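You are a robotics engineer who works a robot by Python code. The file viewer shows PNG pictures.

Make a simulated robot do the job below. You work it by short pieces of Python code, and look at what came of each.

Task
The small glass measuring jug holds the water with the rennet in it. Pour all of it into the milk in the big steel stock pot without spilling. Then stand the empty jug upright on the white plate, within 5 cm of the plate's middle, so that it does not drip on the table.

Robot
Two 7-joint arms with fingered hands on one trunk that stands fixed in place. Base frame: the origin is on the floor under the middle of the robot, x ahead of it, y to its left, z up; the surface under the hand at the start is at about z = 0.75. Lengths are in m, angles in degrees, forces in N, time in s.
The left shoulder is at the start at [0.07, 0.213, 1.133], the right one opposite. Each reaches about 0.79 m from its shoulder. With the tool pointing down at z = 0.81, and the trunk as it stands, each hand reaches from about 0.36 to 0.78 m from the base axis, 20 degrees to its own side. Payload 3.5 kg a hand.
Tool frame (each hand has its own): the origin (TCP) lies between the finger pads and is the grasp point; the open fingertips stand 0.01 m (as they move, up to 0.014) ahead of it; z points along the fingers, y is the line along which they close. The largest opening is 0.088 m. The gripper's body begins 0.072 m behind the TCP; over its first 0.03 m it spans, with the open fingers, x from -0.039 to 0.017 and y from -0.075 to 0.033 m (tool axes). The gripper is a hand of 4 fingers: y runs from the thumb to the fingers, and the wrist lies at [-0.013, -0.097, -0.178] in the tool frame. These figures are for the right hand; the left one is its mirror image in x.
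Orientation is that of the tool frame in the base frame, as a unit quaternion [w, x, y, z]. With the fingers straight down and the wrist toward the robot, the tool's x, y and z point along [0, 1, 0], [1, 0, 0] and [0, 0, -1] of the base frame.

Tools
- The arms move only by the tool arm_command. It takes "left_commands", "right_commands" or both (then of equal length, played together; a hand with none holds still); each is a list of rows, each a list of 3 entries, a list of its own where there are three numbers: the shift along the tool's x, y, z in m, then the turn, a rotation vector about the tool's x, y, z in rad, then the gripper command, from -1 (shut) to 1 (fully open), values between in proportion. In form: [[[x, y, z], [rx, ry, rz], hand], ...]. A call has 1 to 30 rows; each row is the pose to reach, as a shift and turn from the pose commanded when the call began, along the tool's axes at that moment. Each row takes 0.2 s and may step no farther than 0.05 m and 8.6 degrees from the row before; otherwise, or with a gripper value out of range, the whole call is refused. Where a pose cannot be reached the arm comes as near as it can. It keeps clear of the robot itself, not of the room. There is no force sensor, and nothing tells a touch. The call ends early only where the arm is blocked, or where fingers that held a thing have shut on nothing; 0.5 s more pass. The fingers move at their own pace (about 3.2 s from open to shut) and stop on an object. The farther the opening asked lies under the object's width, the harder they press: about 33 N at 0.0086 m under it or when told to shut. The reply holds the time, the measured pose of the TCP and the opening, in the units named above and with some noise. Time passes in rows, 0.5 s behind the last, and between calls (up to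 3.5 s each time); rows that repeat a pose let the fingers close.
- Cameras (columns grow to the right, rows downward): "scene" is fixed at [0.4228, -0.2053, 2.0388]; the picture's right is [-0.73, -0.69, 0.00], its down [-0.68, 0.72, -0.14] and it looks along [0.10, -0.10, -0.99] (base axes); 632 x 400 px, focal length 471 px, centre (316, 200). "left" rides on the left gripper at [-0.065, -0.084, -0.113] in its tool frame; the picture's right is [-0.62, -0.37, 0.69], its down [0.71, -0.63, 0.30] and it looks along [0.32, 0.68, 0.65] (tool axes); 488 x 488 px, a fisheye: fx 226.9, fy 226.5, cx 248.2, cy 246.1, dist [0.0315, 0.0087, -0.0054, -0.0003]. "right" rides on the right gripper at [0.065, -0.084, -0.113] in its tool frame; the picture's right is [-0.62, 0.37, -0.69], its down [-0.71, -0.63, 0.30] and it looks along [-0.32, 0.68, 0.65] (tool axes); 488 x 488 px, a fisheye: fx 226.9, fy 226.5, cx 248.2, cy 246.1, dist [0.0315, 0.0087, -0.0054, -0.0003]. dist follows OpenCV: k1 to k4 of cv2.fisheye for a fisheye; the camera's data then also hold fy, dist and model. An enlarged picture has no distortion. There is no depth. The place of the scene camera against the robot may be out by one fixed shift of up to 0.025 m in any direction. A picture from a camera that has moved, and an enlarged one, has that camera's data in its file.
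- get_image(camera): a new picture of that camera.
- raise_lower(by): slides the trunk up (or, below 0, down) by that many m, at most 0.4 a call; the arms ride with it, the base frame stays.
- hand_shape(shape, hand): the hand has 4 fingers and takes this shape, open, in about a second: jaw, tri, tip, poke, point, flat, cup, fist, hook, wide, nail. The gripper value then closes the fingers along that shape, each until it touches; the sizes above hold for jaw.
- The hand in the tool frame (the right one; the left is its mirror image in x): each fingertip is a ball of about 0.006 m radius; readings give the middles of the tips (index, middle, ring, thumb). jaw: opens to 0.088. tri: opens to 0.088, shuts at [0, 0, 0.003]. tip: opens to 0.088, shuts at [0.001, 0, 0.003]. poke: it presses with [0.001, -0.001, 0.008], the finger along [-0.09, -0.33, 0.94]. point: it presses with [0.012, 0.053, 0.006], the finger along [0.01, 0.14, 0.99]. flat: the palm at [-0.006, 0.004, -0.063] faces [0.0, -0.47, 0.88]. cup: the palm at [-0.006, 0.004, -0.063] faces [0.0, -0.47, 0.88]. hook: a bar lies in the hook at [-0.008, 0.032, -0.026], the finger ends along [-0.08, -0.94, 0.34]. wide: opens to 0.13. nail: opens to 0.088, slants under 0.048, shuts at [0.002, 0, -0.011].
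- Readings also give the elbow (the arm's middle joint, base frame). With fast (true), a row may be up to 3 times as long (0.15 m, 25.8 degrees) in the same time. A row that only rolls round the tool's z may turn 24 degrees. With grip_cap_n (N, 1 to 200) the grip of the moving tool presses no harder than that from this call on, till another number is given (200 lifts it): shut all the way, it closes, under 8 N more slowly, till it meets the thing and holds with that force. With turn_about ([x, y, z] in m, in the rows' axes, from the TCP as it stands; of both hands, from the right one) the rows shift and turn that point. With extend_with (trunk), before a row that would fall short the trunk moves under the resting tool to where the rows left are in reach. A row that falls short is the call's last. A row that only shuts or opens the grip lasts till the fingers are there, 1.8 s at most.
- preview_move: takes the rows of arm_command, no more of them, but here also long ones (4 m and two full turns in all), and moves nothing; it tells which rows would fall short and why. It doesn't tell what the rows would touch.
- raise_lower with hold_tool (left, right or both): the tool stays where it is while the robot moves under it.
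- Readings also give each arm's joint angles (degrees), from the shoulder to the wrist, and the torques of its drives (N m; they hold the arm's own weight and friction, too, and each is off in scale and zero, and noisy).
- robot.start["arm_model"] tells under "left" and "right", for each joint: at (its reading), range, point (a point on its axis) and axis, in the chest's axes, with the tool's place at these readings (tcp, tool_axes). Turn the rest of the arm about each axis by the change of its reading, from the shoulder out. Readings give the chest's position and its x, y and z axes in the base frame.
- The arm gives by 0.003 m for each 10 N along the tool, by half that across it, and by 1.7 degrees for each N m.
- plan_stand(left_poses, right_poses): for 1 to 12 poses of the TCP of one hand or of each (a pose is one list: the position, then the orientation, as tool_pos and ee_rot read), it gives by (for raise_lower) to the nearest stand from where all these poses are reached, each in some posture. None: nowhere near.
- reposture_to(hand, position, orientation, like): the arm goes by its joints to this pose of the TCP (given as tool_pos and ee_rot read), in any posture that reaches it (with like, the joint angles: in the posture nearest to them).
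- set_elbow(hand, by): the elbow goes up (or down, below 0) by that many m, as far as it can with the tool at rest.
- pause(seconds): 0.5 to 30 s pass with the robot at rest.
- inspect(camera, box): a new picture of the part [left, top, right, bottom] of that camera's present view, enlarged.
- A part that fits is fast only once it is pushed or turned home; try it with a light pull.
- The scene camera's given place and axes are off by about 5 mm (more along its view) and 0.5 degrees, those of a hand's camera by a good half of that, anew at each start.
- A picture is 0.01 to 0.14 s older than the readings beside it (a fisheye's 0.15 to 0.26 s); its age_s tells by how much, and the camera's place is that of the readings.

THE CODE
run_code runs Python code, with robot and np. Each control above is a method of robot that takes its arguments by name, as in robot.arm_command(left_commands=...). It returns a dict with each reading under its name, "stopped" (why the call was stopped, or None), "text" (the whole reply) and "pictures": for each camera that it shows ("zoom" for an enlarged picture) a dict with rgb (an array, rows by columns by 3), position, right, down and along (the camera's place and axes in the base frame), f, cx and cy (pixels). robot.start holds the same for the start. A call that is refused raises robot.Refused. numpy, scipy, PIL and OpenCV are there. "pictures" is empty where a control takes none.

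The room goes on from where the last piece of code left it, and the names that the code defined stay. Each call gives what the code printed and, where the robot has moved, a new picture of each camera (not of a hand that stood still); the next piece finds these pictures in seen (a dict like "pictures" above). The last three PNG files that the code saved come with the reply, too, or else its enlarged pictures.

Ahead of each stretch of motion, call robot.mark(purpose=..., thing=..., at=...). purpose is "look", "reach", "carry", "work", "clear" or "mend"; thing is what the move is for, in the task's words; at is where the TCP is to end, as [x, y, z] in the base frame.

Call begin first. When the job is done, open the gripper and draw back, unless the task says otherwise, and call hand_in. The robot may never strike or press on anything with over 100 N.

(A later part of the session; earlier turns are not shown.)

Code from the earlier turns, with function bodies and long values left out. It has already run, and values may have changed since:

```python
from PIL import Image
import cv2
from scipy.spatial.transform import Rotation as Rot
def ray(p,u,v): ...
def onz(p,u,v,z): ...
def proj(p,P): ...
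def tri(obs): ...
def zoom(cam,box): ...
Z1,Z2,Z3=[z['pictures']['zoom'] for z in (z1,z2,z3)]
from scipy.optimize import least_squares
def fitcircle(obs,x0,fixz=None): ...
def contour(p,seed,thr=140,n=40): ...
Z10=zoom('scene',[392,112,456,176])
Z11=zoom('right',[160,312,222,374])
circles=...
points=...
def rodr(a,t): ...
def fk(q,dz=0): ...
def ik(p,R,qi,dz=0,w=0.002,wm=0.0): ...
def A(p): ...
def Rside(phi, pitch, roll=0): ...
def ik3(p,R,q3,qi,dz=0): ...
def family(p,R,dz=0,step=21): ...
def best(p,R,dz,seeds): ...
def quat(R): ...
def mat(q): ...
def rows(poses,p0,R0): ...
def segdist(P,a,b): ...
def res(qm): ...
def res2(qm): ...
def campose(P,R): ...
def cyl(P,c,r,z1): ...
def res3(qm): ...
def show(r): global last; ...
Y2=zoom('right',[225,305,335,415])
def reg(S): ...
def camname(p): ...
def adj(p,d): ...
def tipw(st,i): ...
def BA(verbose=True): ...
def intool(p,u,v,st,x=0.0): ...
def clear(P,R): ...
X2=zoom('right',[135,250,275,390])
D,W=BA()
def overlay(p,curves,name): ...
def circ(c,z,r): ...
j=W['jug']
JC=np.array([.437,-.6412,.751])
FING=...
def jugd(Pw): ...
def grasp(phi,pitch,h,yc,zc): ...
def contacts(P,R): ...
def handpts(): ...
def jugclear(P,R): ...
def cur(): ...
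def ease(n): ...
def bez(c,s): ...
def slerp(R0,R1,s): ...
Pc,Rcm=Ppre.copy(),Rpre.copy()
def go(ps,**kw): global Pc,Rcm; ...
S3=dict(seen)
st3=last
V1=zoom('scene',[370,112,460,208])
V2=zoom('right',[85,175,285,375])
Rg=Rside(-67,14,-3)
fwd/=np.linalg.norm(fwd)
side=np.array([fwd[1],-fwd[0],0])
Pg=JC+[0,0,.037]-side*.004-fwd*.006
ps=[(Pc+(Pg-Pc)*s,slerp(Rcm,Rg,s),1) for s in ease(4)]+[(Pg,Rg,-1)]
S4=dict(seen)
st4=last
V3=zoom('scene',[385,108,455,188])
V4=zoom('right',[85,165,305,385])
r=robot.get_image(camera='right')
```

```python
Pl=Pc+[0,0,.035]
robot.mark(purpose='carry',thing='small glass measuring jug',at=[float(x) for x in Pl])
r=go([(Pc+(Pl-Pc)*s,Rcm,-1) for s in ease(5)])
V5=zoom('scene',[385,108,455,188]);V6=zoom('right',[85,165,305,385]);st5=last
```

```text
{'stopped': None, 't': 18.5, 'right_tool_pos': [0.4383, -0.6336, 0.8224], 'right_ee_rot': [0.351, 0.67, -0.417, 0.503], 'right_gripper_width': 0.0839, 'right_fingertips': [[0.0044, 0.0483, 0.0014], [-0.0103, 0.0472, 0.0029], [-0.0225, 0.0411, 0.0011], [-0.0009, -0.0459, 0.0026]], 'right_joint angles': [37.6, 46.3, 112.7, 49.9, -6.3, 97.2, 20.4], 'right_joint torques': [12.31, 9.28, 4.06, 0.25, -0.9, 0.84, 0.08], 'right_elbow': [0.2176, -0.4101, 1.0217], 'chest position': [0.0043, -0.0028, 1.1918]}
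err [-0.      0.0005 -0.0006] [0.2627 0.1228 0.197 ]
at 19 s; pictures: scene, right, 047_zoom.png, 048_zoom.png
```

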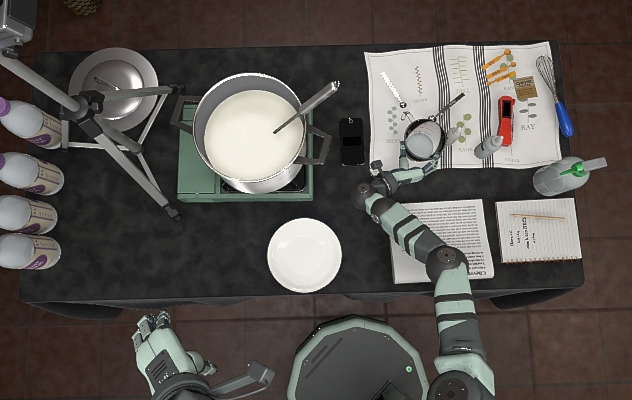

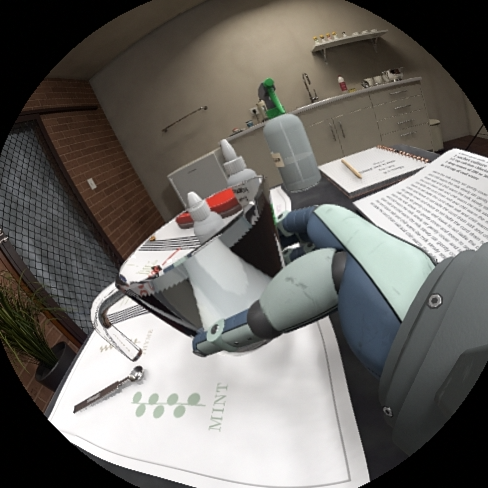

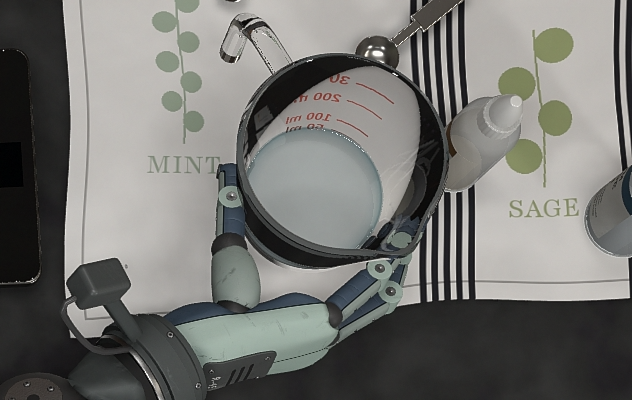

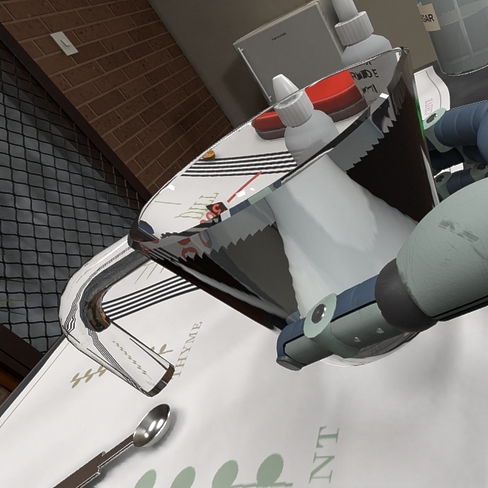

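```python
V7=zoom('scene',[385,108,455,188]);r=robot.inspect(camera='right',box=[85,165,305,385]);V8=r['pictures']['zoom'];print(r['text'])
im=np.concatenate([V4['rgb'],V6['rgb'],V8['rgb']],1).astype(np.uint8);Image.fromarray(im).save('cmp.png')
Image.fromarray(cv2.resize(V8['rgb'].astype(np.uint8),None,fx=2,fy=2,interpolation=cv2.INTER_CUBIC)).save('o1.png')
Image.fromarray(cv2.resize(V7['rgb'].astype(np.uint8),None,fx=2,fy=2,interpolation=cv2.INTER_CUBIC)).save('o2.png')
```

```text
1.66 times; it has an f, cx and cy of its own
at 19 s; pictures: cmp.png, o1.png, o2.png
```

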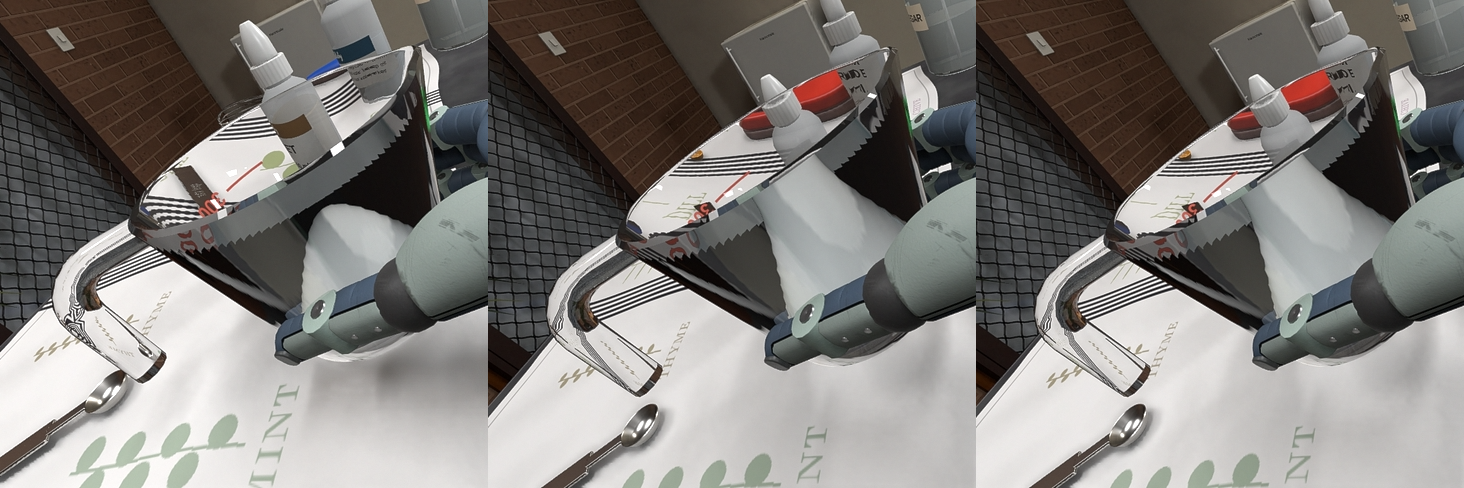

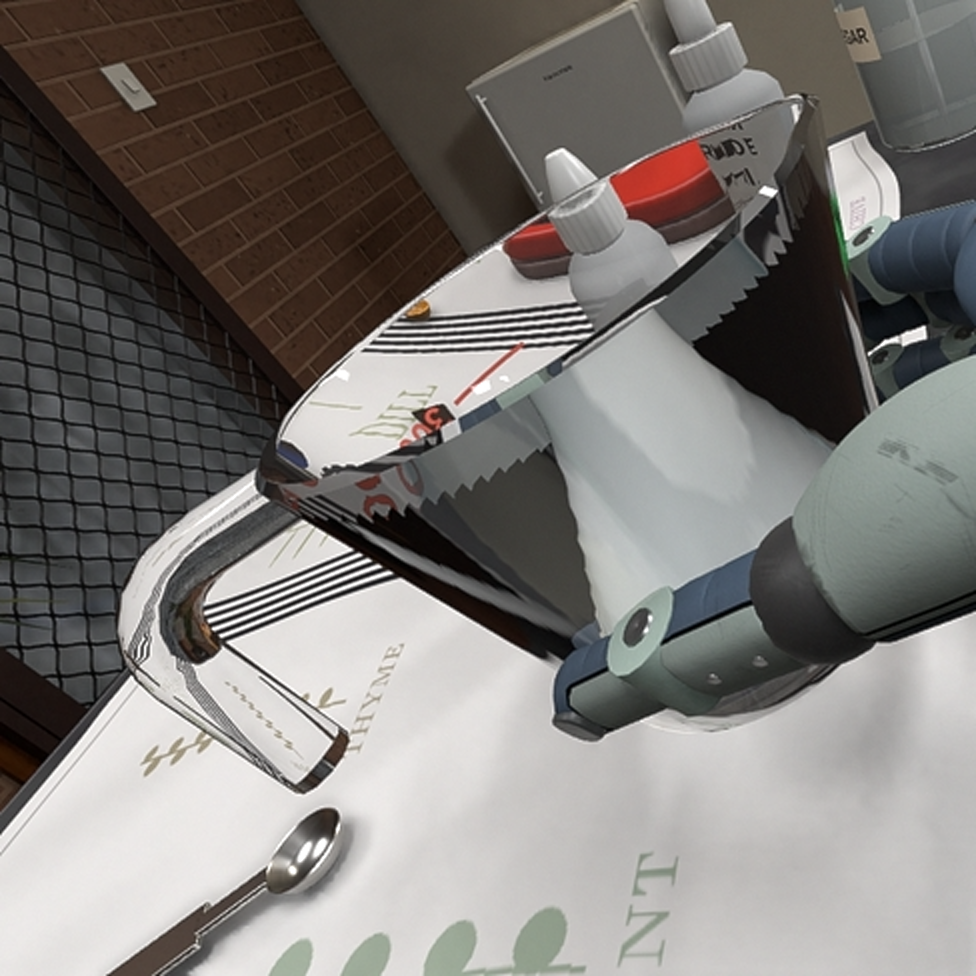

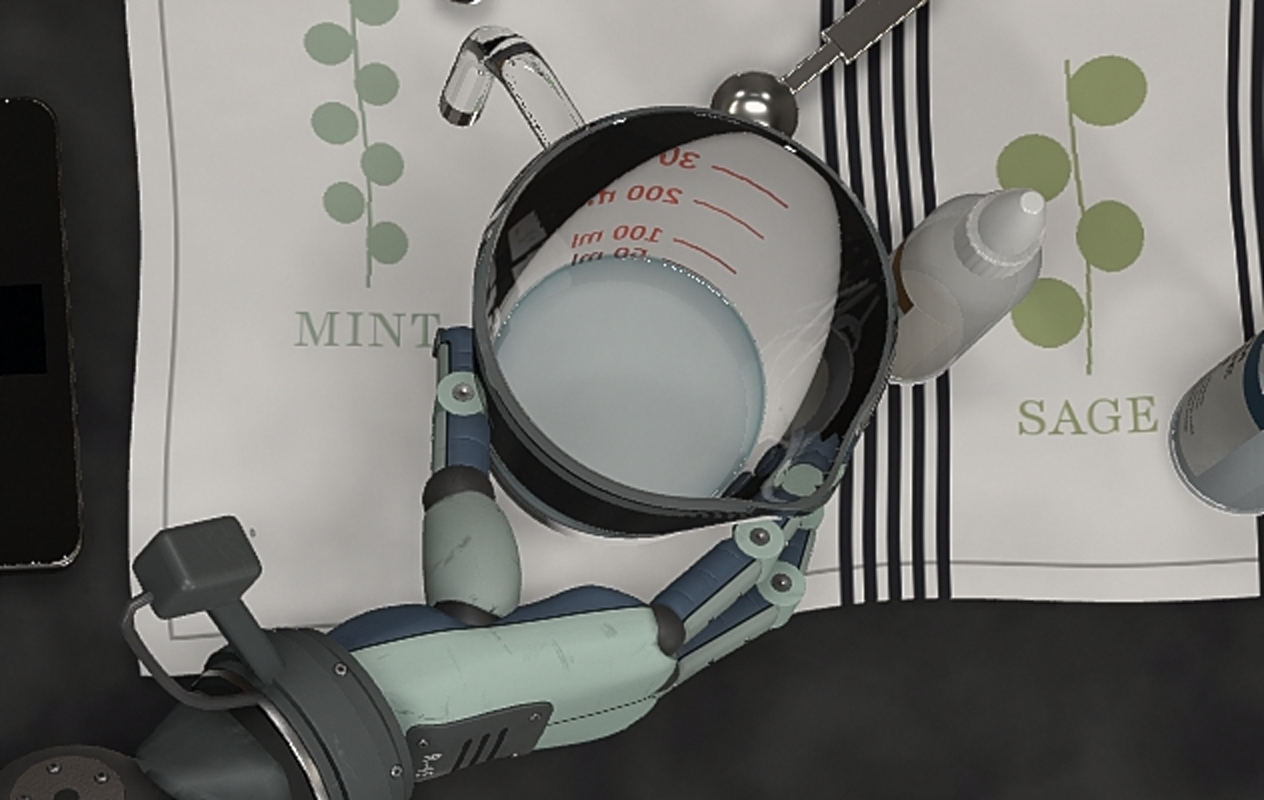

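```python
h2=lambda L:[(u/2,v/2) for u,v in L]
circles['jug'][0].append((V2,h2([(700,150),(560,208),(430,293),(330,375),(274,450),(443,445),(685,320),(794,221)])))
points['spout'].append((V2,421,60));points['handle end']=[(Z10,169,78),(Z11,332,105),(X2,143,343),(V2,152.5,375)]
points['towel in'].append((S3['right'],284,474));points['M'].append((S3['right'],176,405));points['dropper'].append((V2,257,24))
D,W=BA();j=W['jug']
JC=np.array([j[0],j[1],.750]);HJ=j[2]-.750;RJ=j[3]
RJ0=Rot.from_euler('z',163,degrees=True).as_matrix()
LIP=RJ0.T@(W['spout']-JC);HEND=RJ0.T@(W['handle end']-JC);print(LIP,HEND,HJ,RJ)
def fitjug(obs,st,x0):
    P=np.array(st['right_tool_pos']);R=mat(st['right_ee_rot']);t=np.linspace(0,2*np.pi,1440)
    rim=np.stack([RJ*np.cos(t),RJ*np.sin(t),HJ+0*t],1)
    def res(x):
        Rj=R@Rot.from_rotvec(x[3:]).as_matrix()@x0[1];pj=P+R@(x0[0]+x[:3]);r=[];rw=pj+rim@Rj.T
        for p,rp,pts in obs:
            for u,v in rp:
                o,d=ray(A(p),u,v);i=np.linalg.norm(np.cross(rw-o,d),axis=1).argmin();tg=rw[(i+2)%1440]-rw[i-2];n=np.cross(tg,d);r.append((rw[i]-o)@n/np.linalg.norm(n))
            for X,u,v in pts:
                o,d=ray(A(p),u,v);r+=list(np.cross(pj+Rj@X-o,d))
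        return np.array(r)*1000
    s=least_squares(res,np.zeros(6),x_scale=[.001]*3+[.02]*3);x=s.x
    T=(x0[0]+x[:3],Rot.from_rotvec(x[3:]).as_matrix()@x0[1])
    print('rms',np.std(s.fun).round(2),'base',P+R@T[0],'axis',(R@T[1])[:,2],'spoutdir',(R@T[1])[:,0],'in tool mid',T[0]+T[1]@[0,0,.04],'d',x[:3],np.degrees(x[3:]))
    return T
T0=(Rg.T@(JC-Pg),Rg.T@RJ0)
reg({'right':V8})
T4=fitjug([(V4,h2([(445,425),(675,297),(700,120),(540,200),(430,272),(330,355),(270,440)]),[(LIP,417.5,46),(HEND,151.5,367.5)]),(V3,h2([(650,161),(455,350),(859,350),(510,218),(790,215),(500,480),(590,543)]),[(LIP,390,278.5),(HEND,221,75)])],st4,T0)
T5=fitjug([(V8,h2([(447,430),(766,193),(640,305),(700,122),(560,200),(430,290),(330,375),(270,465)]),[(LIP,404,48.5),(HEND,161,381)]),(V7,h2([(670,110),(480,300),(892,300),(540,160),(820,162),(530,440),(620,497)]),[(LIP,407.5,255),(HEND,228,57.5)])],st5,T4)
```

```text
scene [-0.0012 -0.0089 -0.005   0.0016  0.007  -0.0061]
right [ 0.0015  0.0039  0.0024 -0.0012  0.0016  0.0026]
left [ 0.0004 -0.0003  0.0034 -0.0063 -0.      0.0023]
pot [ 0.7366 -0.3352  1.0511  0.1235] [0.0028 0.0017 0.0027 0.0011]
plate [ 0.4663 -0.2185  0.7732  0.0991] [0.0017 0.0014 0.0043 0.0007]
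jug [ 0.4367 -0.64    0.8356  0.0532] [0.0008 0.0011 0.0015 0.0004]
water [ 0.4367 -0.6415  0.7662  0.0374] [0.0012 0.0025 0.0054 0.0007]
spoon end [ 0.6384 -0.5021  1.167 ] [0.0019 0.0018 0.002 ]
spoon milk [ 0.7095 -0.3741  0.966 ] [0.0029 0.0023 0.0051]
hc1 [ 0.5625 -0.389   1.0306] [0.002  0.0017 0.004 ]
hc2 [ 0.5965 -0.4486  1.0292] [0.0021 0.002  0.0037]
towel [ 0.4856 -0.5064  0.7507] [0.0016 0.0014 0.004 ]
btn [ 0.6325 -0.5812  0.7573] [0.002  0.0018 0.0032]
dropper [ 0.3973 -0.7295  0.8707] [0.0012 0.0017 0.0019]
towel2 [ 0.7468 -0.762   0.7492] [0.0033 0.0046 0.0069]
M [ 0.5182 -0.6078  0.7479] [0.0017 0.0024 0.0042]
handle end [ 0.5218 -0.6636  0.7793] [0.0014 0.0021 0.0024]
handle top [ 0.5252 -0.6671  0.8168] [0.0021 0.0033 0.0067]
towel in [ 0.4872 -0.5205  0.7494] [0.0019 0.0016 0.005 ]
dropper2 [ 0.3059 -0.7695  0.9029] [0.0015 0.0027 0.0024]
spout [ 0.3773 -0.6228  0.8353] [0.0011 0.0018 0.0022]
0.5611015261339756 3.879216456825129
[0.0618 0.0009 0.0853] [-0.0884 -0.0023  0.0293] 0.08558181340501014 0.05318136901966162
rms 0.7 base [ 0.4391 -0.6433  0.7502] axis [ 0.0102 -0.0047  0.9999] spoutdir [-0.951   0.3089  0.0111] in tool mid [0.0056 0.0027 0.0091] d [ 0.0027 -0.0009  0.0048] [-1.2467 -0.4174 -0.327 ]
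rms 0.65 base [ 0.4393 -0.642   0.7842] axis [ 0.0489 -0.0531  0.9974] spoutdir [-0.9534  0.2952  0.0625] in tool mid [0.0042 0.0016 0.0101] d [-0.0019 -0.0006 -0.0013] [ 0.6388 -3.2412 -0.8652]
at 19 s; pictures: none, as the robot has not moved
```

```python
T=T5
POT=np.array([.7366,-.3352]);ZR=1.052;RP=.1245
def tool_from_jug(pj,Rj,T):
    R=Rj@T[1].T;return pj-R@T[0],R
def Rjug(psi,tilt=0): return Rot.from_euler('ZY',[psi,tilt],degrees=True).as_matrix()
# hand spheres (closed on the jug), tool frame
SP=[]
for n,a in (('idx',19),('mid',22),('ring',26),('th',18)):
    J,rad,sg=FING[n];J=np.array(J);L=(J-J[0])@rodr(np.array([1,0,0]),np.radians(a*sg)).T+J[0]
    SP+=[[*p,.009] for p in L]
SP+=[[.008,.048,-.036,.009],[-.007,.055,-.041,.009],[-.022,.05,-.04,.009]]
for s in np.linspace(0,1,5):
    for x in (.003,-.024): SP.append([x,.02-.06*s,-.069-.033*s,.013+.005*s])
for s in np.linspace(0,1,4): SP.append([-.013,-.052-.045*s,-.12-.058*s,.037])
SP.append([.07,-.087,-.118,.028]);SP=np.array(SP)
t_=np.linspace(0,2*np.pi,24)
JP=np.concatenate([np.stack([r*np.cos(t_),r*np.sin(t_),h+0*t_],1) for r,h in((.039,0),(.047,.043),(.0555,.086))]+[[[.064,0,.086],[-.095,0,.03],[-.097,0,.07]]])
def body(P,R,T):
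    return np.concatenate([P+SP[:,:3]@R.T,P+(T[0]+JP@T[1].T)@R.T]),np.r_[SP[:,3],np.zeros(len(JP))]
def segd(X,a,b):
    a=np.array(a);b=np.array(b);t=np.clip((X-a)@(b-a)/((b-a)@(b-a)),0,1);return np.linalg.norm(X-a-t[:,None]*(b-a),axis=1)
def clr(P,R,T):
    X,r=body(P,R,T);rho=np.hypot(*(X[:,:2]-POT).T)
    pot=np.hypot(rho-RP,np.maximum(X[:,2]-ZR,0))-r-.003
    ph=np.minimum.reduce([segd(X,(.5625,-.389,1.03),(.5965,-.449,1.03)),segd(X,(.5625,-.389,1.03),(.615,-.35,1.02)),segd(X,(.66,-.43,1.02),(.5965,-.449,1.03))])-r-.01
    spn=segd(X,(.7095,-.374,.966),(.636,-.506,1.175))-r-.012
    return np.array([pot.min(),ph.min(),spn.min(),(X[:,2]-r).min()]).round(3)
pj0=Pc+Rcm@T[0];Rj0=Rcm@T[1];PSI=258
LIPXY=np.array([.742,-.318])
def pourpose(th,T,psi=None):
    Rj=Rjug(psi or PSI,th);z=np.interp(th,[0,20,40,55,75,115],[1.175,1.152,1.122,1.108,1.102,1.102])
    return tool_from_jug(np.r_[LIPXY,z]-Rj@LIP,Rj,T)
Pe,Re=pourpose(0,T);pj1=Pe+Re@T[0];print(pj0,pj1)
carry=[]
tt=np.arange(1,31)/30;ss=.45*tt+.55*tt*tt*(3-2*tt);ss=np.cumsum(np.minimum(1,np.minimum(np.arange(1,31),np.arange(30,0,-1))/6.));ss/=ss[-1]
ctrl=[pj0,pj0+[0,0,.22],np.array([.45,-.42,1.16]),np.array([.56,-.28,1.12]),pj1]
u=np.linspace(0,1,300);L=np.r_[0,np.cumsum(np.linalg.norm(np.diff([bez(ctrl,s) for s in u],axis=0),axis=1))];print('len',L[-1])
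for s in ss:
    pj=bez(ctrl,np.interp(s*L[-1],L,u));psi=163+(PSI-163)*s**.9
    Rj=Rjug(psi)@slerp(Rjug(163).T@Rj0,np.eye(3),min(1,s*5))
    carry.append((*tool_from_jug(pj,Rj,T),-1))
q=np.array(last['right_joint angles'])
for i,(P,R,g) in enumerate(carry):
    q,e,a=ik(P,R,q,.06,w=.01,wm=.001)
    if i%3==2: print(i,P.round(3),q.round(),round(e,4),clr(P,R,T))
for th in range(10,121,10):
    P,R=pourpose(th,T);q,e,a=ik(P,R,q,.06,w=.01,wm=.001);print(th,P.round(3),q.round(),round(e,4),clr(P,R,T),fk(q,.06)[2][4].round(2))
print(robot.preview_move(right_commands=rows(carry[1::2]+[(*pourpose(th,T),-1) for th in range(15,121,15)],Pc,Rcm))['text'])
```

```text
[ 0.4394 -0.6427  0.7849] [ 0.7539 -0.2573  1.0897]
len 0.7250764044804519
2 [ 0.437 -0.632  0.852] [ 37.  54. 110.  63.  -7.  99.  21.] 0.0 [0.149 0.124 0.208 0.812]
5 [ 0.436 -0.617  0.922] [ 42.  71. 103.  89.  -4. 102.  23.] 0.0 [0.176 0.116 0.201 0.884]
8 [ 0.439 -0.578  0.999] [ 52.  83.  99. 111.   9. 101.  29.] 0.0 [0.175 0.12  0.161 0.961]
11 [ 0.451 -0.523  1.064] [ 57.  89. 103. 125.  12.  99.  22.] 0.0 [0.118 0.06  0.096 1.026]
14 [ 0.475 -0.458  1.112] [ 61.  88. 107. 133.   5.  98.   7.] 0.0 [0.079 0.065 0.091 1.074]
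17 [ 0.515 -0.389  1.141] [ 63.  80. 111. 134.  -0.  95.  -6.] 0.0 [0.073 0.064 0.093 1.103]
20 [ 0.573 -0.327  1.15 ] [ 66.  68. 112. 126.   0.  88. -12.] 0.0 [0.057 0.076 0.1   1.112]
23 [ 0.647 -0.284  1.143] [ 70.  59. 108. 111.   1.  72. -14.] 0.0 [0.05  0.085 0.101 1.105]
26 [ 0.715 -0.265  1.132] [ 73.  51. 106.  93.   1.  54. -16.] 0.0 [0.041 0.092 0.1   1.094]
29 [ 0.744 -0.261  1.127] [ 74.  47. 106.  84.   2.  45. -16.] 0.0 [0.035 0.091 0.107 1.09 ]
10 [ 0.745 -0.254  1.126] [ 71.  46. 108.  84.  -1.  44. -10.] 0.0 [0.036 0.088 0.109 1.083] [ 0.48 -0.3   1.13]
20 [ 0.747 -0.248  1.126] [ 68.  44. 111.  83.  -4.  42.  -4.] 0.0 [0.03  0.086 0.112 1.08 ] [ 0.48 -0.29  1.12]
30 [ 0.747 -0.245  1.124] [ 65.  43. 113.  82.  -8.  41.   2.] 0.0 [0.021 0.083 0.113 1.07 ] [ 0.48 -0.29  1.1 ]
40 [ 0.747 -0.244  1.121] [ 62.  41. 115.  82. -11.  39.   8.] 0.0 [0.014 0.08  0.112 1.06 ] [ 0.48 -0.28  1.09]
50 [ 0.747 -0.245  1.125] [ 60.  40. 118.  81. -13.  37.  14.] 0.0 [0.012 0.081 0.114 1.057] [ 0.48 -0.28  1.08]
60 [ 0.747 -0.248  1.131] [ 58.  39. 121.  81. -14.  36.  21.] 0.0 [0.013 0.083 0.118 1.058] [ 0.48 -0.27  1.08]
70 [ 0.746 -0.253  1.14 ] [ 56.  38. 124.  81. -15.  35.  27.] 0.0 [0.018 0.086 0.119 1.064] [ 0.48 -0.27  1.08]
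80 [ 0.744 -0.26   1.149] [ 55.  37. 128.  81. -16.  34.  34.] 0.0 [0.023 0.09  0.118 1.072] [ 0.48 -0.27  1.08]
90 [ 0.742 -0.269  1.158] [ 53.  36. 131.  82. -17.  34.  40.] 0.0 [0.03  0.093 0.118 1.078] [ 0.48 -0.27  1.08]
100 [ 0.74  -0.279  1.165] [ 52.  34. 135.  82. -17.  33.  47.] 0.0 [0.036 0.091 0.112 1.083] [ 0.48 -0.27  1.09]
110 [ 0.738 -0.291  1.171] [ 50.  33. 138.  82. -17.  33.  53.] 0.0 [0.041 0.081 0.104 1.088] [ 0.48 -0.27  1.09]
120 [ 0.735 -0.303  1.174] [ 49.  32. 142.  83. -18.  32.  60.] 0.0 [0.046 0.069 0.097 1.092] [ 0.48 -0.27  1.09]
every row is in reach
right fingertips at the last pose, as now bent (base frame): [[0.77, -0.298, 1.14], [0.771, -0.285, 1.149], [0.767, -0.273, 1.156], [0.704, -0.312, 1.207]]
at 19 s; pictures: scene
```

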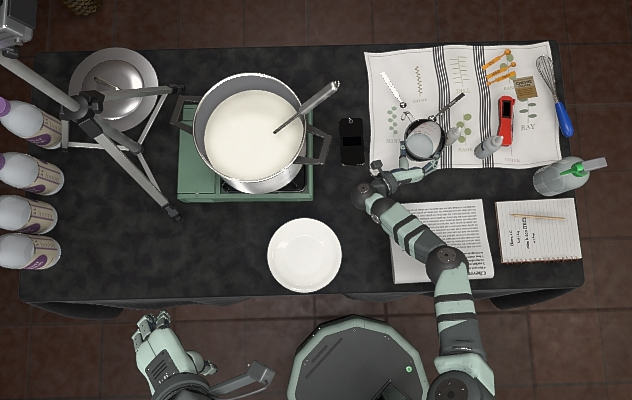

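```python
robot.mark(purpose='carry',thing='small glass measuring jug',at=[float(x) for x in carry[-1][0]])
r=go(carry);st6=last
U1=zoom('scene',[180,70,330,240]);U2=zoom('right',[85,165,305,385]);U3=zoom('left',[335,85,488,238]);reg({'right':U2,'left':U3})
```

```text
{'stopped': None, 't': 25.1, 'right_tool_pos': [0.7438, -0.2619, 1.1286], 'right_ee_rot': [-0.152, 0.742, 0.202, 0.621], 'right_gripper_width': 0.084, 'right_fingertips': [[0.004, 0.0491, 0.001], [-0.0103, 0.0472, 0.0029], [-0.0245, 0.0423, 0.0011], [-0.0017, -0.0457, 0.0024]], 'right_joint angles': [74.0, 47.4, 106.2, 85.3, 2.5, 45.6, -16.0], 'right_joint torques': [16.87, 2.42, 9.21, 2.15, -2.25, -0.21, 0.09], 'right_elbow': [0.2831, -0.4122, 1.141], 'chest position': [0.0053, -0.0019, 1.193]}
err [-0.     -0.0008  0.0013] [0.0463 0.187  0.1938]
at 25 s; pictures: scene, right, 055_zoom.png, 056_zoom.png, 057_zoom.png
```

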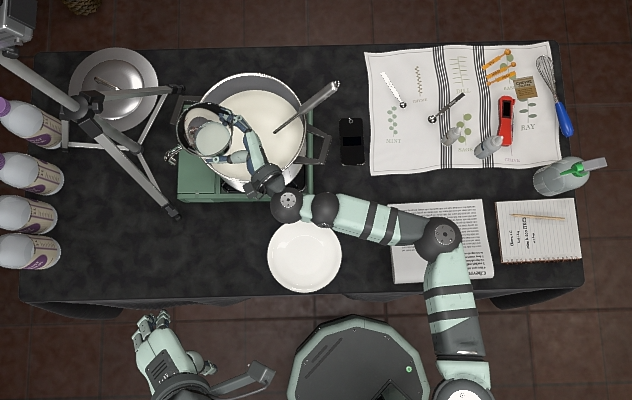

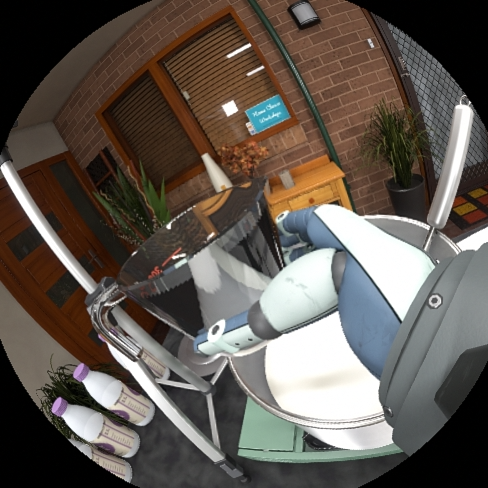

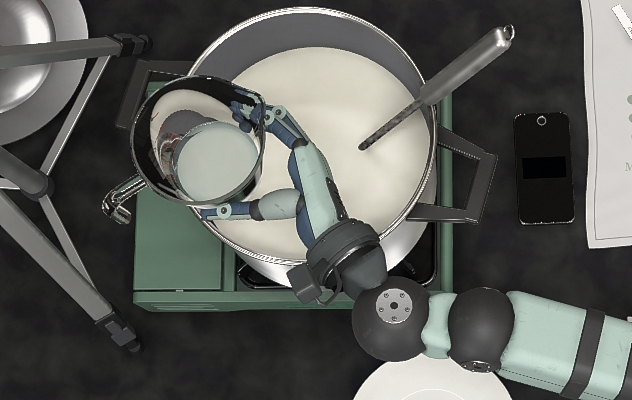

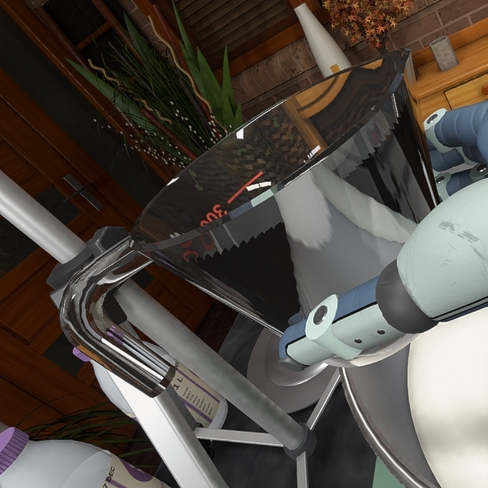

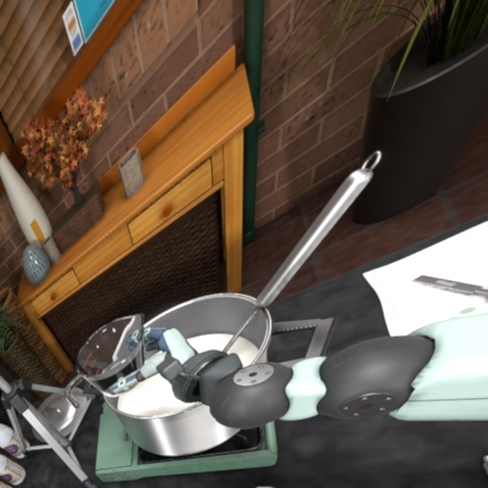

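```python
S6=dict(seen);reg(S6)
overlay(S6['right'],[circ(POT,ZR,.1235)],'o1.png')
def pourpose(th,T,psi=None):
    Rj=Rjug(psi or PSI,th);z=np.interp(th,[0,20,40,55,75,115],[1.175,1.155,1.127,1.112,1.102,1.098])
    xy=LIPXY+(np.array([.747,-.331])-LIPXY)*min(1,th/45)
    return tool_from_jug(np.r_[xy,z]-Rj@LIP,Rj,T)
for th in (30,40,50,55,60,70,90,112):
    P,R=pourpose(th,T);X=P+SP[:,:3]@R.T;lip=P+R@(T[0]+T[1]@LIP)
    print(th,clr(P,R,T),'stream to hand',(segd(X,lip,lip-[0,0,.15])-SP[:,3]).min().round(3))
```

```text
30 [0.023 0.08  0.108 1.074] stream to hand 0.004
40 [0.016 0.075 0.108 1.065] stream to hand 0.01
50 [0.013 0.074 0.108 1.061] stream to hand 0.015
55 [0.011 0.074 0.108 1.06 ] stream to hand 0.016
60 [0.013 0.076 0.109 1.061] stream to hand 0.018
70 [0.015 0.078 0.11  1.065] stream to hand 0.021
90 [0.026 0.083 0.108 1.076] stream to hand 0.023
112 [0.037 0.072 0.089 1.085] stream to hand 0.023
at 25 s; pictures: o1.png
```

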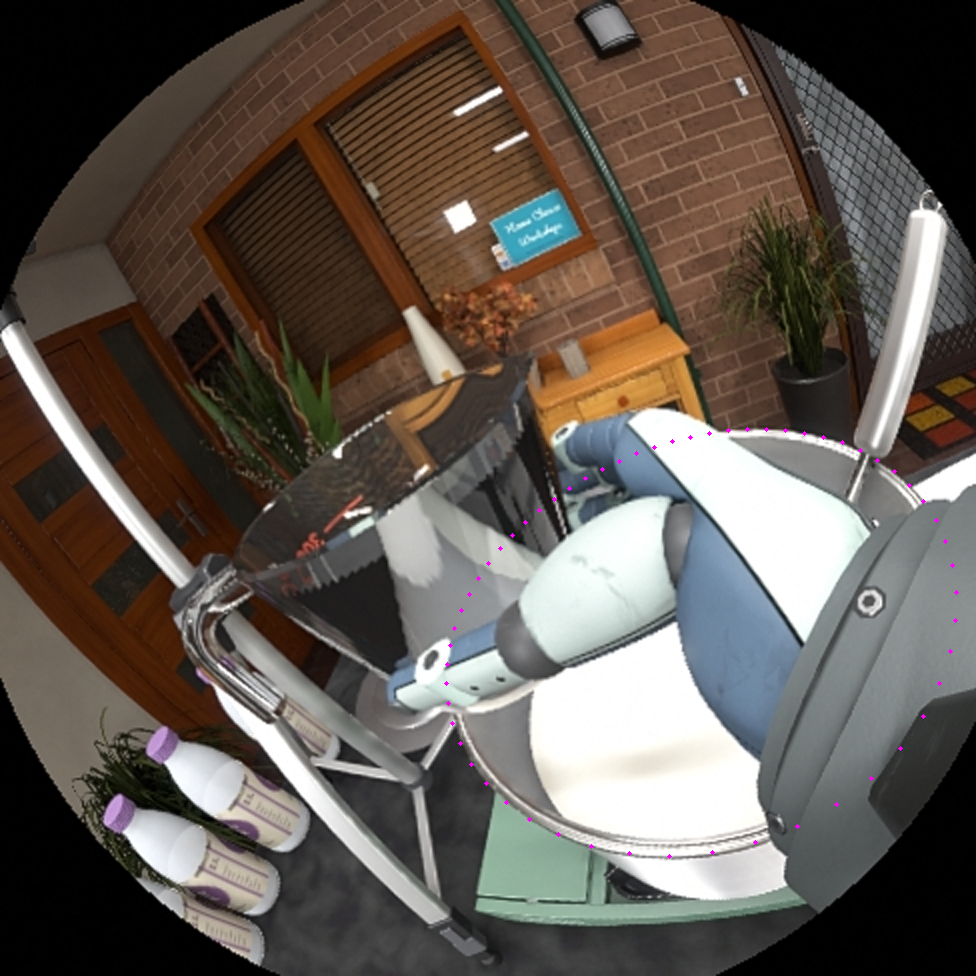

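```python
def pourpose(th,T,psi=None):
    Rj=Rjug(psi or PSI,th);z=np.interp(th,[0,20,40,55,75,115],[1.175,1.156,1.131,1.118,1.105,1.098])
    xy=LIPXY+(np.array([.747,-.331])-LIPXY)*min(1,th/45)
    return tool_from_jug(np.r_[xy,z]-Rj@LIP,Rj,T)
ths=[3,9,16,23,30,37,43,48,52,55,58,61,64,67,70,73,76,79,82,86,90,94,98,102,105,107,108,108,108,108]
ps=[(*pourpose(t,T),-1) for t in ths]
pv=robot.preview_move(right_commands=rows(ps,Pc,Rcm));print(pv['text'])
if pv['text'].startswith('every row'):
    robot.mark(purpose='work',thing='pour the water with the rennet into the milk in the stock pot',at=[float(x) for x in ps[-1][0]])
    r=go(ps);st7=last
    U4=zoom('scene',[190,75,310,195]);U5=zoom('right',[85,165,305,385]);U6=zoom('left',[345,90,445,190]);reg({'right':U5,'left':U6})
```

```text
every row is in reach
right fingertips at the last pose, as now bent (base frame): [[0.777, -0.302, 1.132], [0.778, -0.289, 1.137], [0.775, -0.275, 1.141], [0.713, -0.303, 1.202]]
{'stopped': None, 't': 32.0, 'right_tool_pos': [0.7428, -0.3021, 1.1671], 'right_ee_rot': [-0.642, 0.214, -0.349, 0.649], 'right_gripper_width': 0.084, 'right_fingertips': [[0.0039, 0.0505, 0.0007], [-0.0105, 0.0467, 0.0029], [-0.0233, 0.0415, 0.0005], [0.0007, -0.0455, 0.0032]], 'right_joint angles': [58.0, 40.3, 124.0, 81.5, -18.3, 33.9, 64.1], 'right_joint torques': [16.6, 3.77, 7.75, 3.74, -1.73, -0.79, -0.15], 'right_elbow': [0.2832, -0.3858, 1.0785], 'chest position': [0.0046, -0.0016, 1.1932]}
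err [-0.0002 -0.0007 -0.0001] [-0.0819  0.1297  0.1908]
at 32 s; pictures: scene, right, 061_zoom.png, 062_zoom.png, 063_zoom.png
```

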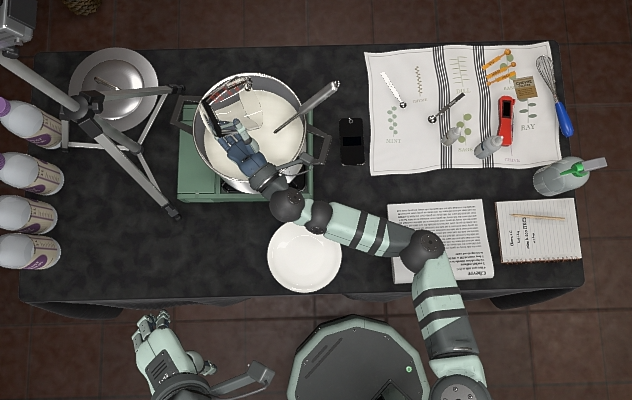

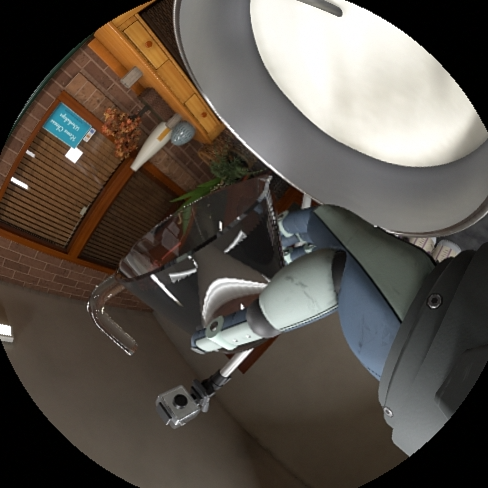

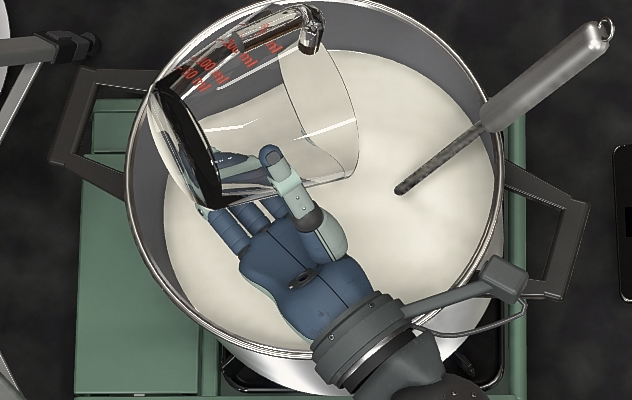

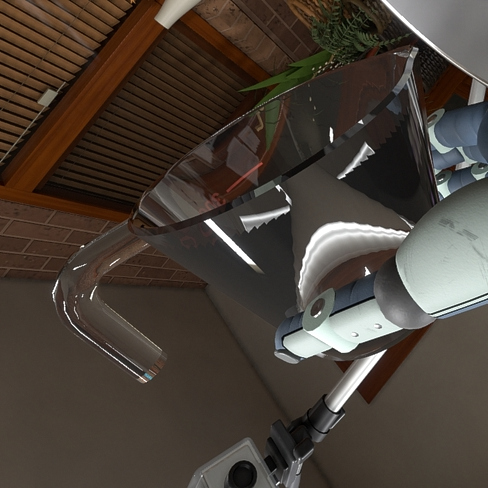

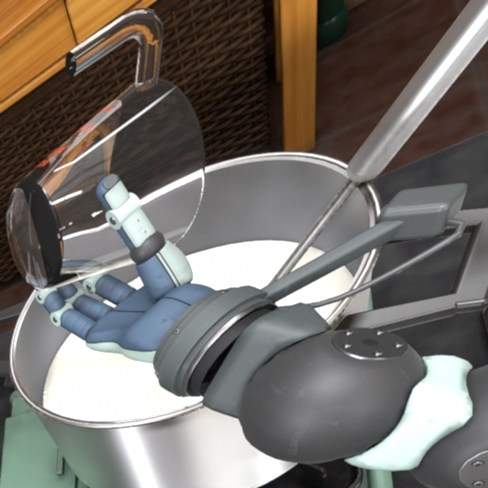

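```python
ths=[108]*5+[106,101,94,86,78,70,62,54,46,38,30,22,14,7,2,0]
ps=[]
for t in ths:
    P,R=pourpose(t,T);ps.append((P+[0,0,.008*min(1,(108-t)/40)],R,-1))
robot.mark(purpose='work',thing='drain the jug and right it over the stock pot',at=[float(x) for x in ps[-1][0]])
r=go(ps);st8=last
U7=zoom('scene',[160,85,260,175]);U8=zoom('right',[85,165,305,385]);reg({'right':U8})
PL=np.array([.4663,-.2185,.757])
def plan_plate(psi1,T):
    pj0=Pc+Rcm@T[0];pj1=PL+[0,0,.03]
    ctrl=[pj0,np.array([.56,-.21,1.13]),np.array([.46,-.215,1.12]),np.array([.466,-.2185,.95]),pj1]
    u=np.linspace(0,1,300);L=np.r_[0,np.cumsum(np.linalg.norm(np.diff([bez(ctrl,s) for s in u],axis=0),axis=1))]
    n=24;ss=np.cumsum(np.minimum(1,np.minimum(np.arange(1,n+1),np.arange(n,0,-1))/6.));ss/=ss[-1]
    return [(*tool_from_jug(bez(ctrl,np.interp(s*L[-1],L,u)),Rjug(PSI+(psi1-PSI)*np.sin(min(1,s*1.6)*np.pi/2)),T),-1) for s in ss]
for psi1 in (275,295):
    pp=plan_plate(psi1,T);q=np.array(last['right_joint angles'])
    for i,(P,R,g) in enumerate(pp):
        q,e,a=ik(P,R,q,.06,w=.01,wm=.001)
        if i%2: print(i,P.round(3),q.round(),round(e,4),clr(P,R,T),fk(q,.06)[2][4].round(2))
    print(robot.preview_move(right_commands=rows(pp,Pc,Rcm))['text'])
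```

```text
{'stopped': None, 't': 36.7, 'right_tool_pos': [0.7456, -0.2612, 1.1357], 'right_ee_rot': [-0.15, 0.742, 0.202, 0.622], 'right_gripper_width': 0.0839, 'right_fingertips': [[0.0035, 0.0497, 0.0005], [-0.0105, 0.0467, 0.0029], [-0.0226, 0.0423, -0.0003], [0.0003, -0.0442, 0.0032]], 'right_joint angles': [84.2, 48.3, 92.6, 85.4, 4.4, 45.7, -5.8], 'right_joint torques': [17.5, 0.77, 9.21, 0.33, -2.19, -0.04, 0.11], 'right_elbow': [0.2888, -0.4118, 1.1734], 'chest position': [0.0048, -0.0027, 1.1937]}
err [ 0.0018 -0.0001  0.0004] [-0.1005  0.0559  0.034 ]
1 [ 0.73  -0.258  1.138] [84. 51. 93. 89.  5. 46. -5.] 0.0 [0.045 0.1   0.112 1.1  ] [ 0.47 -0.31  1.16]
3 [ 0.698 -0.251  1.142] [84. 56. 93. 98.  5. 47. -5.] 0.0 [0.05  0.101 0.115 1.105] [ 0.44 -0.31  1.17]
5 [ 0.647 -0.241  1.147] [ 84.  64.  93. 111.   6.  48.  -4.] 0.0 [0.055 0.104 0.129 1.11 ] [ 0.4  -0.32  1.17]
7 [ 0.59  -0.233  1.146] [ 83.  72.  93. 124.   5.  49.  -5.] 0.0 [0.055 0.107 0.154 1.108] [ 0.35 -0.33  1.17]
9 [ 0.536 -0.227  1.13 ] [ 79.  80.  90. 135.  -6.  48. -13.] 0.0 [0.07  0.11  0.182 1.093] [ 0.3  -0.34  1.15]
11 [ 0.494 -0.224  1.092] [ 68.  84.  82. 140. -31.  44. -34.] 0.0 [0.092 0.108 0.202 1.054] [ 0.25 -0.33  1.09]
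13 [ 0.472 -0.224  1.039] [ 57.  80.  75. 139. -53.  36. -50.] 0.0 [0.104 0.107 0.212 1.002] [ 0.22 -0.32  1.04]
15 [ 0.462 -0.224  0.983] [ 49.  74.  71. 132. -64.  28. -55.] 0.0 [0.108 0.121 0.219 0.945] [ 0.21 -0.32  0.98]
17 [ 0.458 -0.225  0.925] [ 43.  67.  69. 121. -69.  23. -53.] 0.0 [0.111 0.138 0.221 0.888] [ 0.2  -0.31  0.93]
19 [ 0.458 -0.225  0.873] [ 38.  60.  69. 109. -72.  20. -49.] 0.0 [0.112 0.164 0.226 0.835] [ 0.2  -0.31  0.88]
21 [ 0.458 -0.225  0.839] [ 35.  56.  69. 101. -73.  18. -45.] 0.0 [0.111 0.185 0.234 0.801] [ 0.2  -0.31  0.85]
23 [ 0.458 -0.225  0.825] [ 33.  54.  70.  97. -74.  17. -43.] 0.0 [0.111 0.195 0.239 0.787] [ 0.2  -0.31  0.84]
every row is in reach
right fingertips at the last pose, as now bent (base frame): [[0.495, -0.258, 0.83], [0.493, -0.257, 0.815], [0.486, -0.257, 0.803], [0.427, -0.192, 0.823]]
1 [ 0.73  -0.258  1.138] [84. 51. 93. 88.  4. 44. -6.] 0.0 [0.045 0.099 0.112 1.1  ] [ 0.47 -0.31  1.16]
3 [ 0.698 -0.252  1.142] [84. 57. 93. 97.  5. 40. -6.] 0.0 [0.05  0.099 0.114 1.105] [ 0.44 -0.33  1.17]
5 [ 0.648 -0.243  1.147] [ 84.  67.  93. 108.   5.  33.  -6.] 0.0 [0.055 0.101 0.126 1.11 ] [ 0.4  -0.35  1.17]
7 [ 0.592 -0.235  1.146] [ 84.  76.  92. 117.   4.  25.  -8.] 0.0 [0.055 0.105 0.146 1.108] [ 0.35 -0.37  1.17]
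9 [ 0.538 -0.229  1.13 ] [ 81.  85.  90. 125.  -1.  19. -11.] 0.0 [0.069 0.105 0.171 1.093] [ 0.31 -0.38  1.15]
11 [ 0.497 -0.226  1.092] [ 75.  90.  84. 129. -12.  12. -19.] 0.0 [0.08  0.099 0.189 1.054] [ 0.28 -0.39  1.11]
13 [ 0.475 -0.226  1.039] [ 67.  89.  77. 128. -24.   7. -28.] 0.0 [0.093 0.097 0.199 1.002] [ 0.25 -0.39  1.06]
15 [ 0.465 -0.227  0.983] [ 60.  83.  71. 122. -36.   4. -34.] 0.0 [0.102 0.109 0.206 0.945] [ 0.24 -0.39  1.01]
17 [ 0.461 -0.227  0.925] [ 53.  75.  68. 113. -46.   0. -36.] 0.0 [0.106 0.132 0.214 0.888] [ 0.24 -0.38  0.95]
19 [ 0.46  -0.228  0.873] [ 46.  67.  67. 101. -53.  -2. -34.] 0.0 [0.106 0.159 0.226 0.835] [ 0.24 -0.38  0.9 ]
21 [ 0.46  -0.228  0.839] [ 42.  62.  68.  93. -57.  -4. -32.] 0.0 [0.106 0.182 0.234 0.801] [ 0.23 -0.38  0.87]
23 [ 0.461 -0.228  0.825] [ 40.  60.  68.  89. -58.  -5. -30.] 0.0 [0.106 0.192 0.239 0.787] [ 0.23 -0.38  0.85]
every row is in reach
right fingertips at the last pose, as now bent (base frame): [[0.507, -0.246, 0.83], [0.504, -0.246, 0.815], [0.498, -0.248, 0.803], [0.421, -0.207, 0.823]]
at 37 s; pictures: scene, right, 066_zoom.png, 067_zoom.png
```

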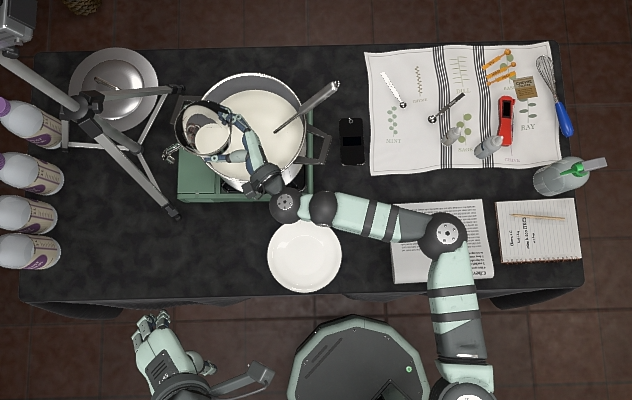

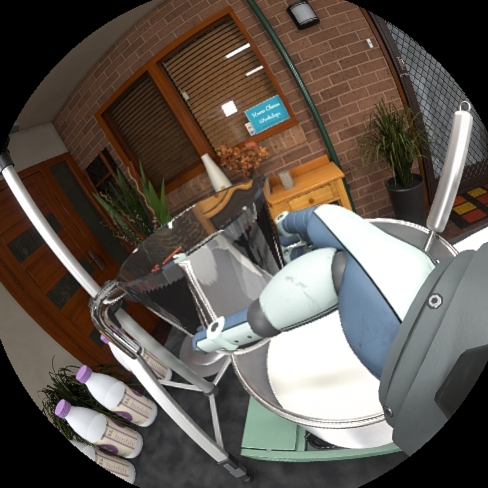

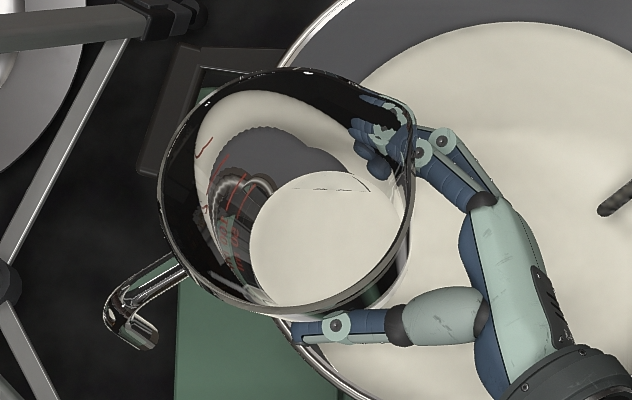

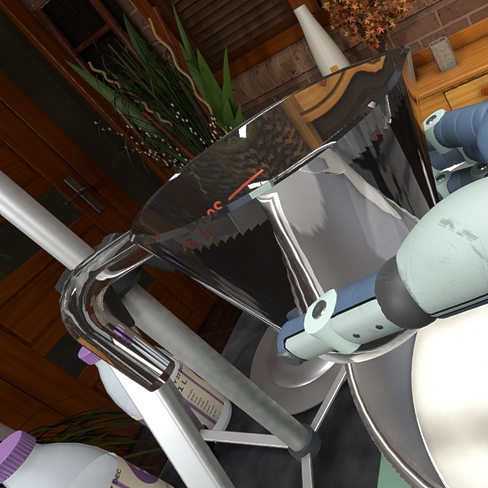

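```python
T8=fitjug([(U8,[(350,66),(280,103),(215,143),(165,187),(134,232),(257,184),(330,143)],[(LIP,405,50),(HEND,159,378)]),(U7,[(300,71),(161,195),(200,104),(182,262),(280,312),(360,284),(400,230)],[(LIP,409,108),(HEND,151,340)])],st8,T5)
T=T8
pp=plan_plate(300,T)
pv=robot.preview_move(right_commands=rows(pp,Pc,Rcm));print(pv['text'],np.min([clr(P,R,T) for P,R,g in pp],0))
if pv['text'].startswith('every row'):
    robot.mark(purpose='carry',thing='empty jug to the white plate',at=[float(x) for x in pp[-1][0]-[0,0,.03]])
    r=go(pp);st9=last
    U9=zoom('scene',[255,200,365,305]);U10=zoom('right',[85,165,305,385]);U11=zoom('left',[400,215,488,315]);reg({'right':U10,'left':U11})
```

```text
rms 0.87 base [ 0.7559 -0.256   1.0974] axis [ 0.0172 -0.0156  0.9997] spoutdir [-0.2094 -0.9778 -0.0116] in tool mid [0.0038 0.0014 0.0113] d [-0.0005 -0.0011  0.001 ] [ 0.1318 -0.3319  1.3166]
every row is in reach
right fingertips at the last pose, as now bent (base frame): [[0.509, -0.244, 0.831], [0.506, -0.243, 0.817], [0.501, -0.246, 0.804], [0.42, -0.212, 0.822]] [0.043 0.095 0.111 0.787]
{'stopped': None, 't': 41.9, 'right_tool_pos': [0.4595, -0.23, 0.8265], 'right_ee_rot': [-0.358, 0.615, 0.457, 0.534], 'right_gripper_width': 0.0834, 'right_fingertips': [[0.0055, 0.0497, 0.0002], [-0.0109, 0.0456, 0.0036], [-0.024, 0.0423, 0.0011], [0.0003, -0.0442, 0.0032]], 'right_joint angles': [42.2, 59.7, 65.9, 85.9, -57.9, -10.9, -28.3], 'right_joint torques': [9.16, 7.22, 4.78, 2.52, -2.15, -0.4, 0.05], 'right_elbow': [0.1749, -0.4529, 1.0594], 'chest position': [0.0021, -0.0021, 1.1934]}
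err [-0.0017 -0.0007  0.0013] [ 0.094   0.1433 -0.2196]
at 42 s; pictures: scene, right, 073_zoom.png, 074_zoom.png, 075_zoom.png
```

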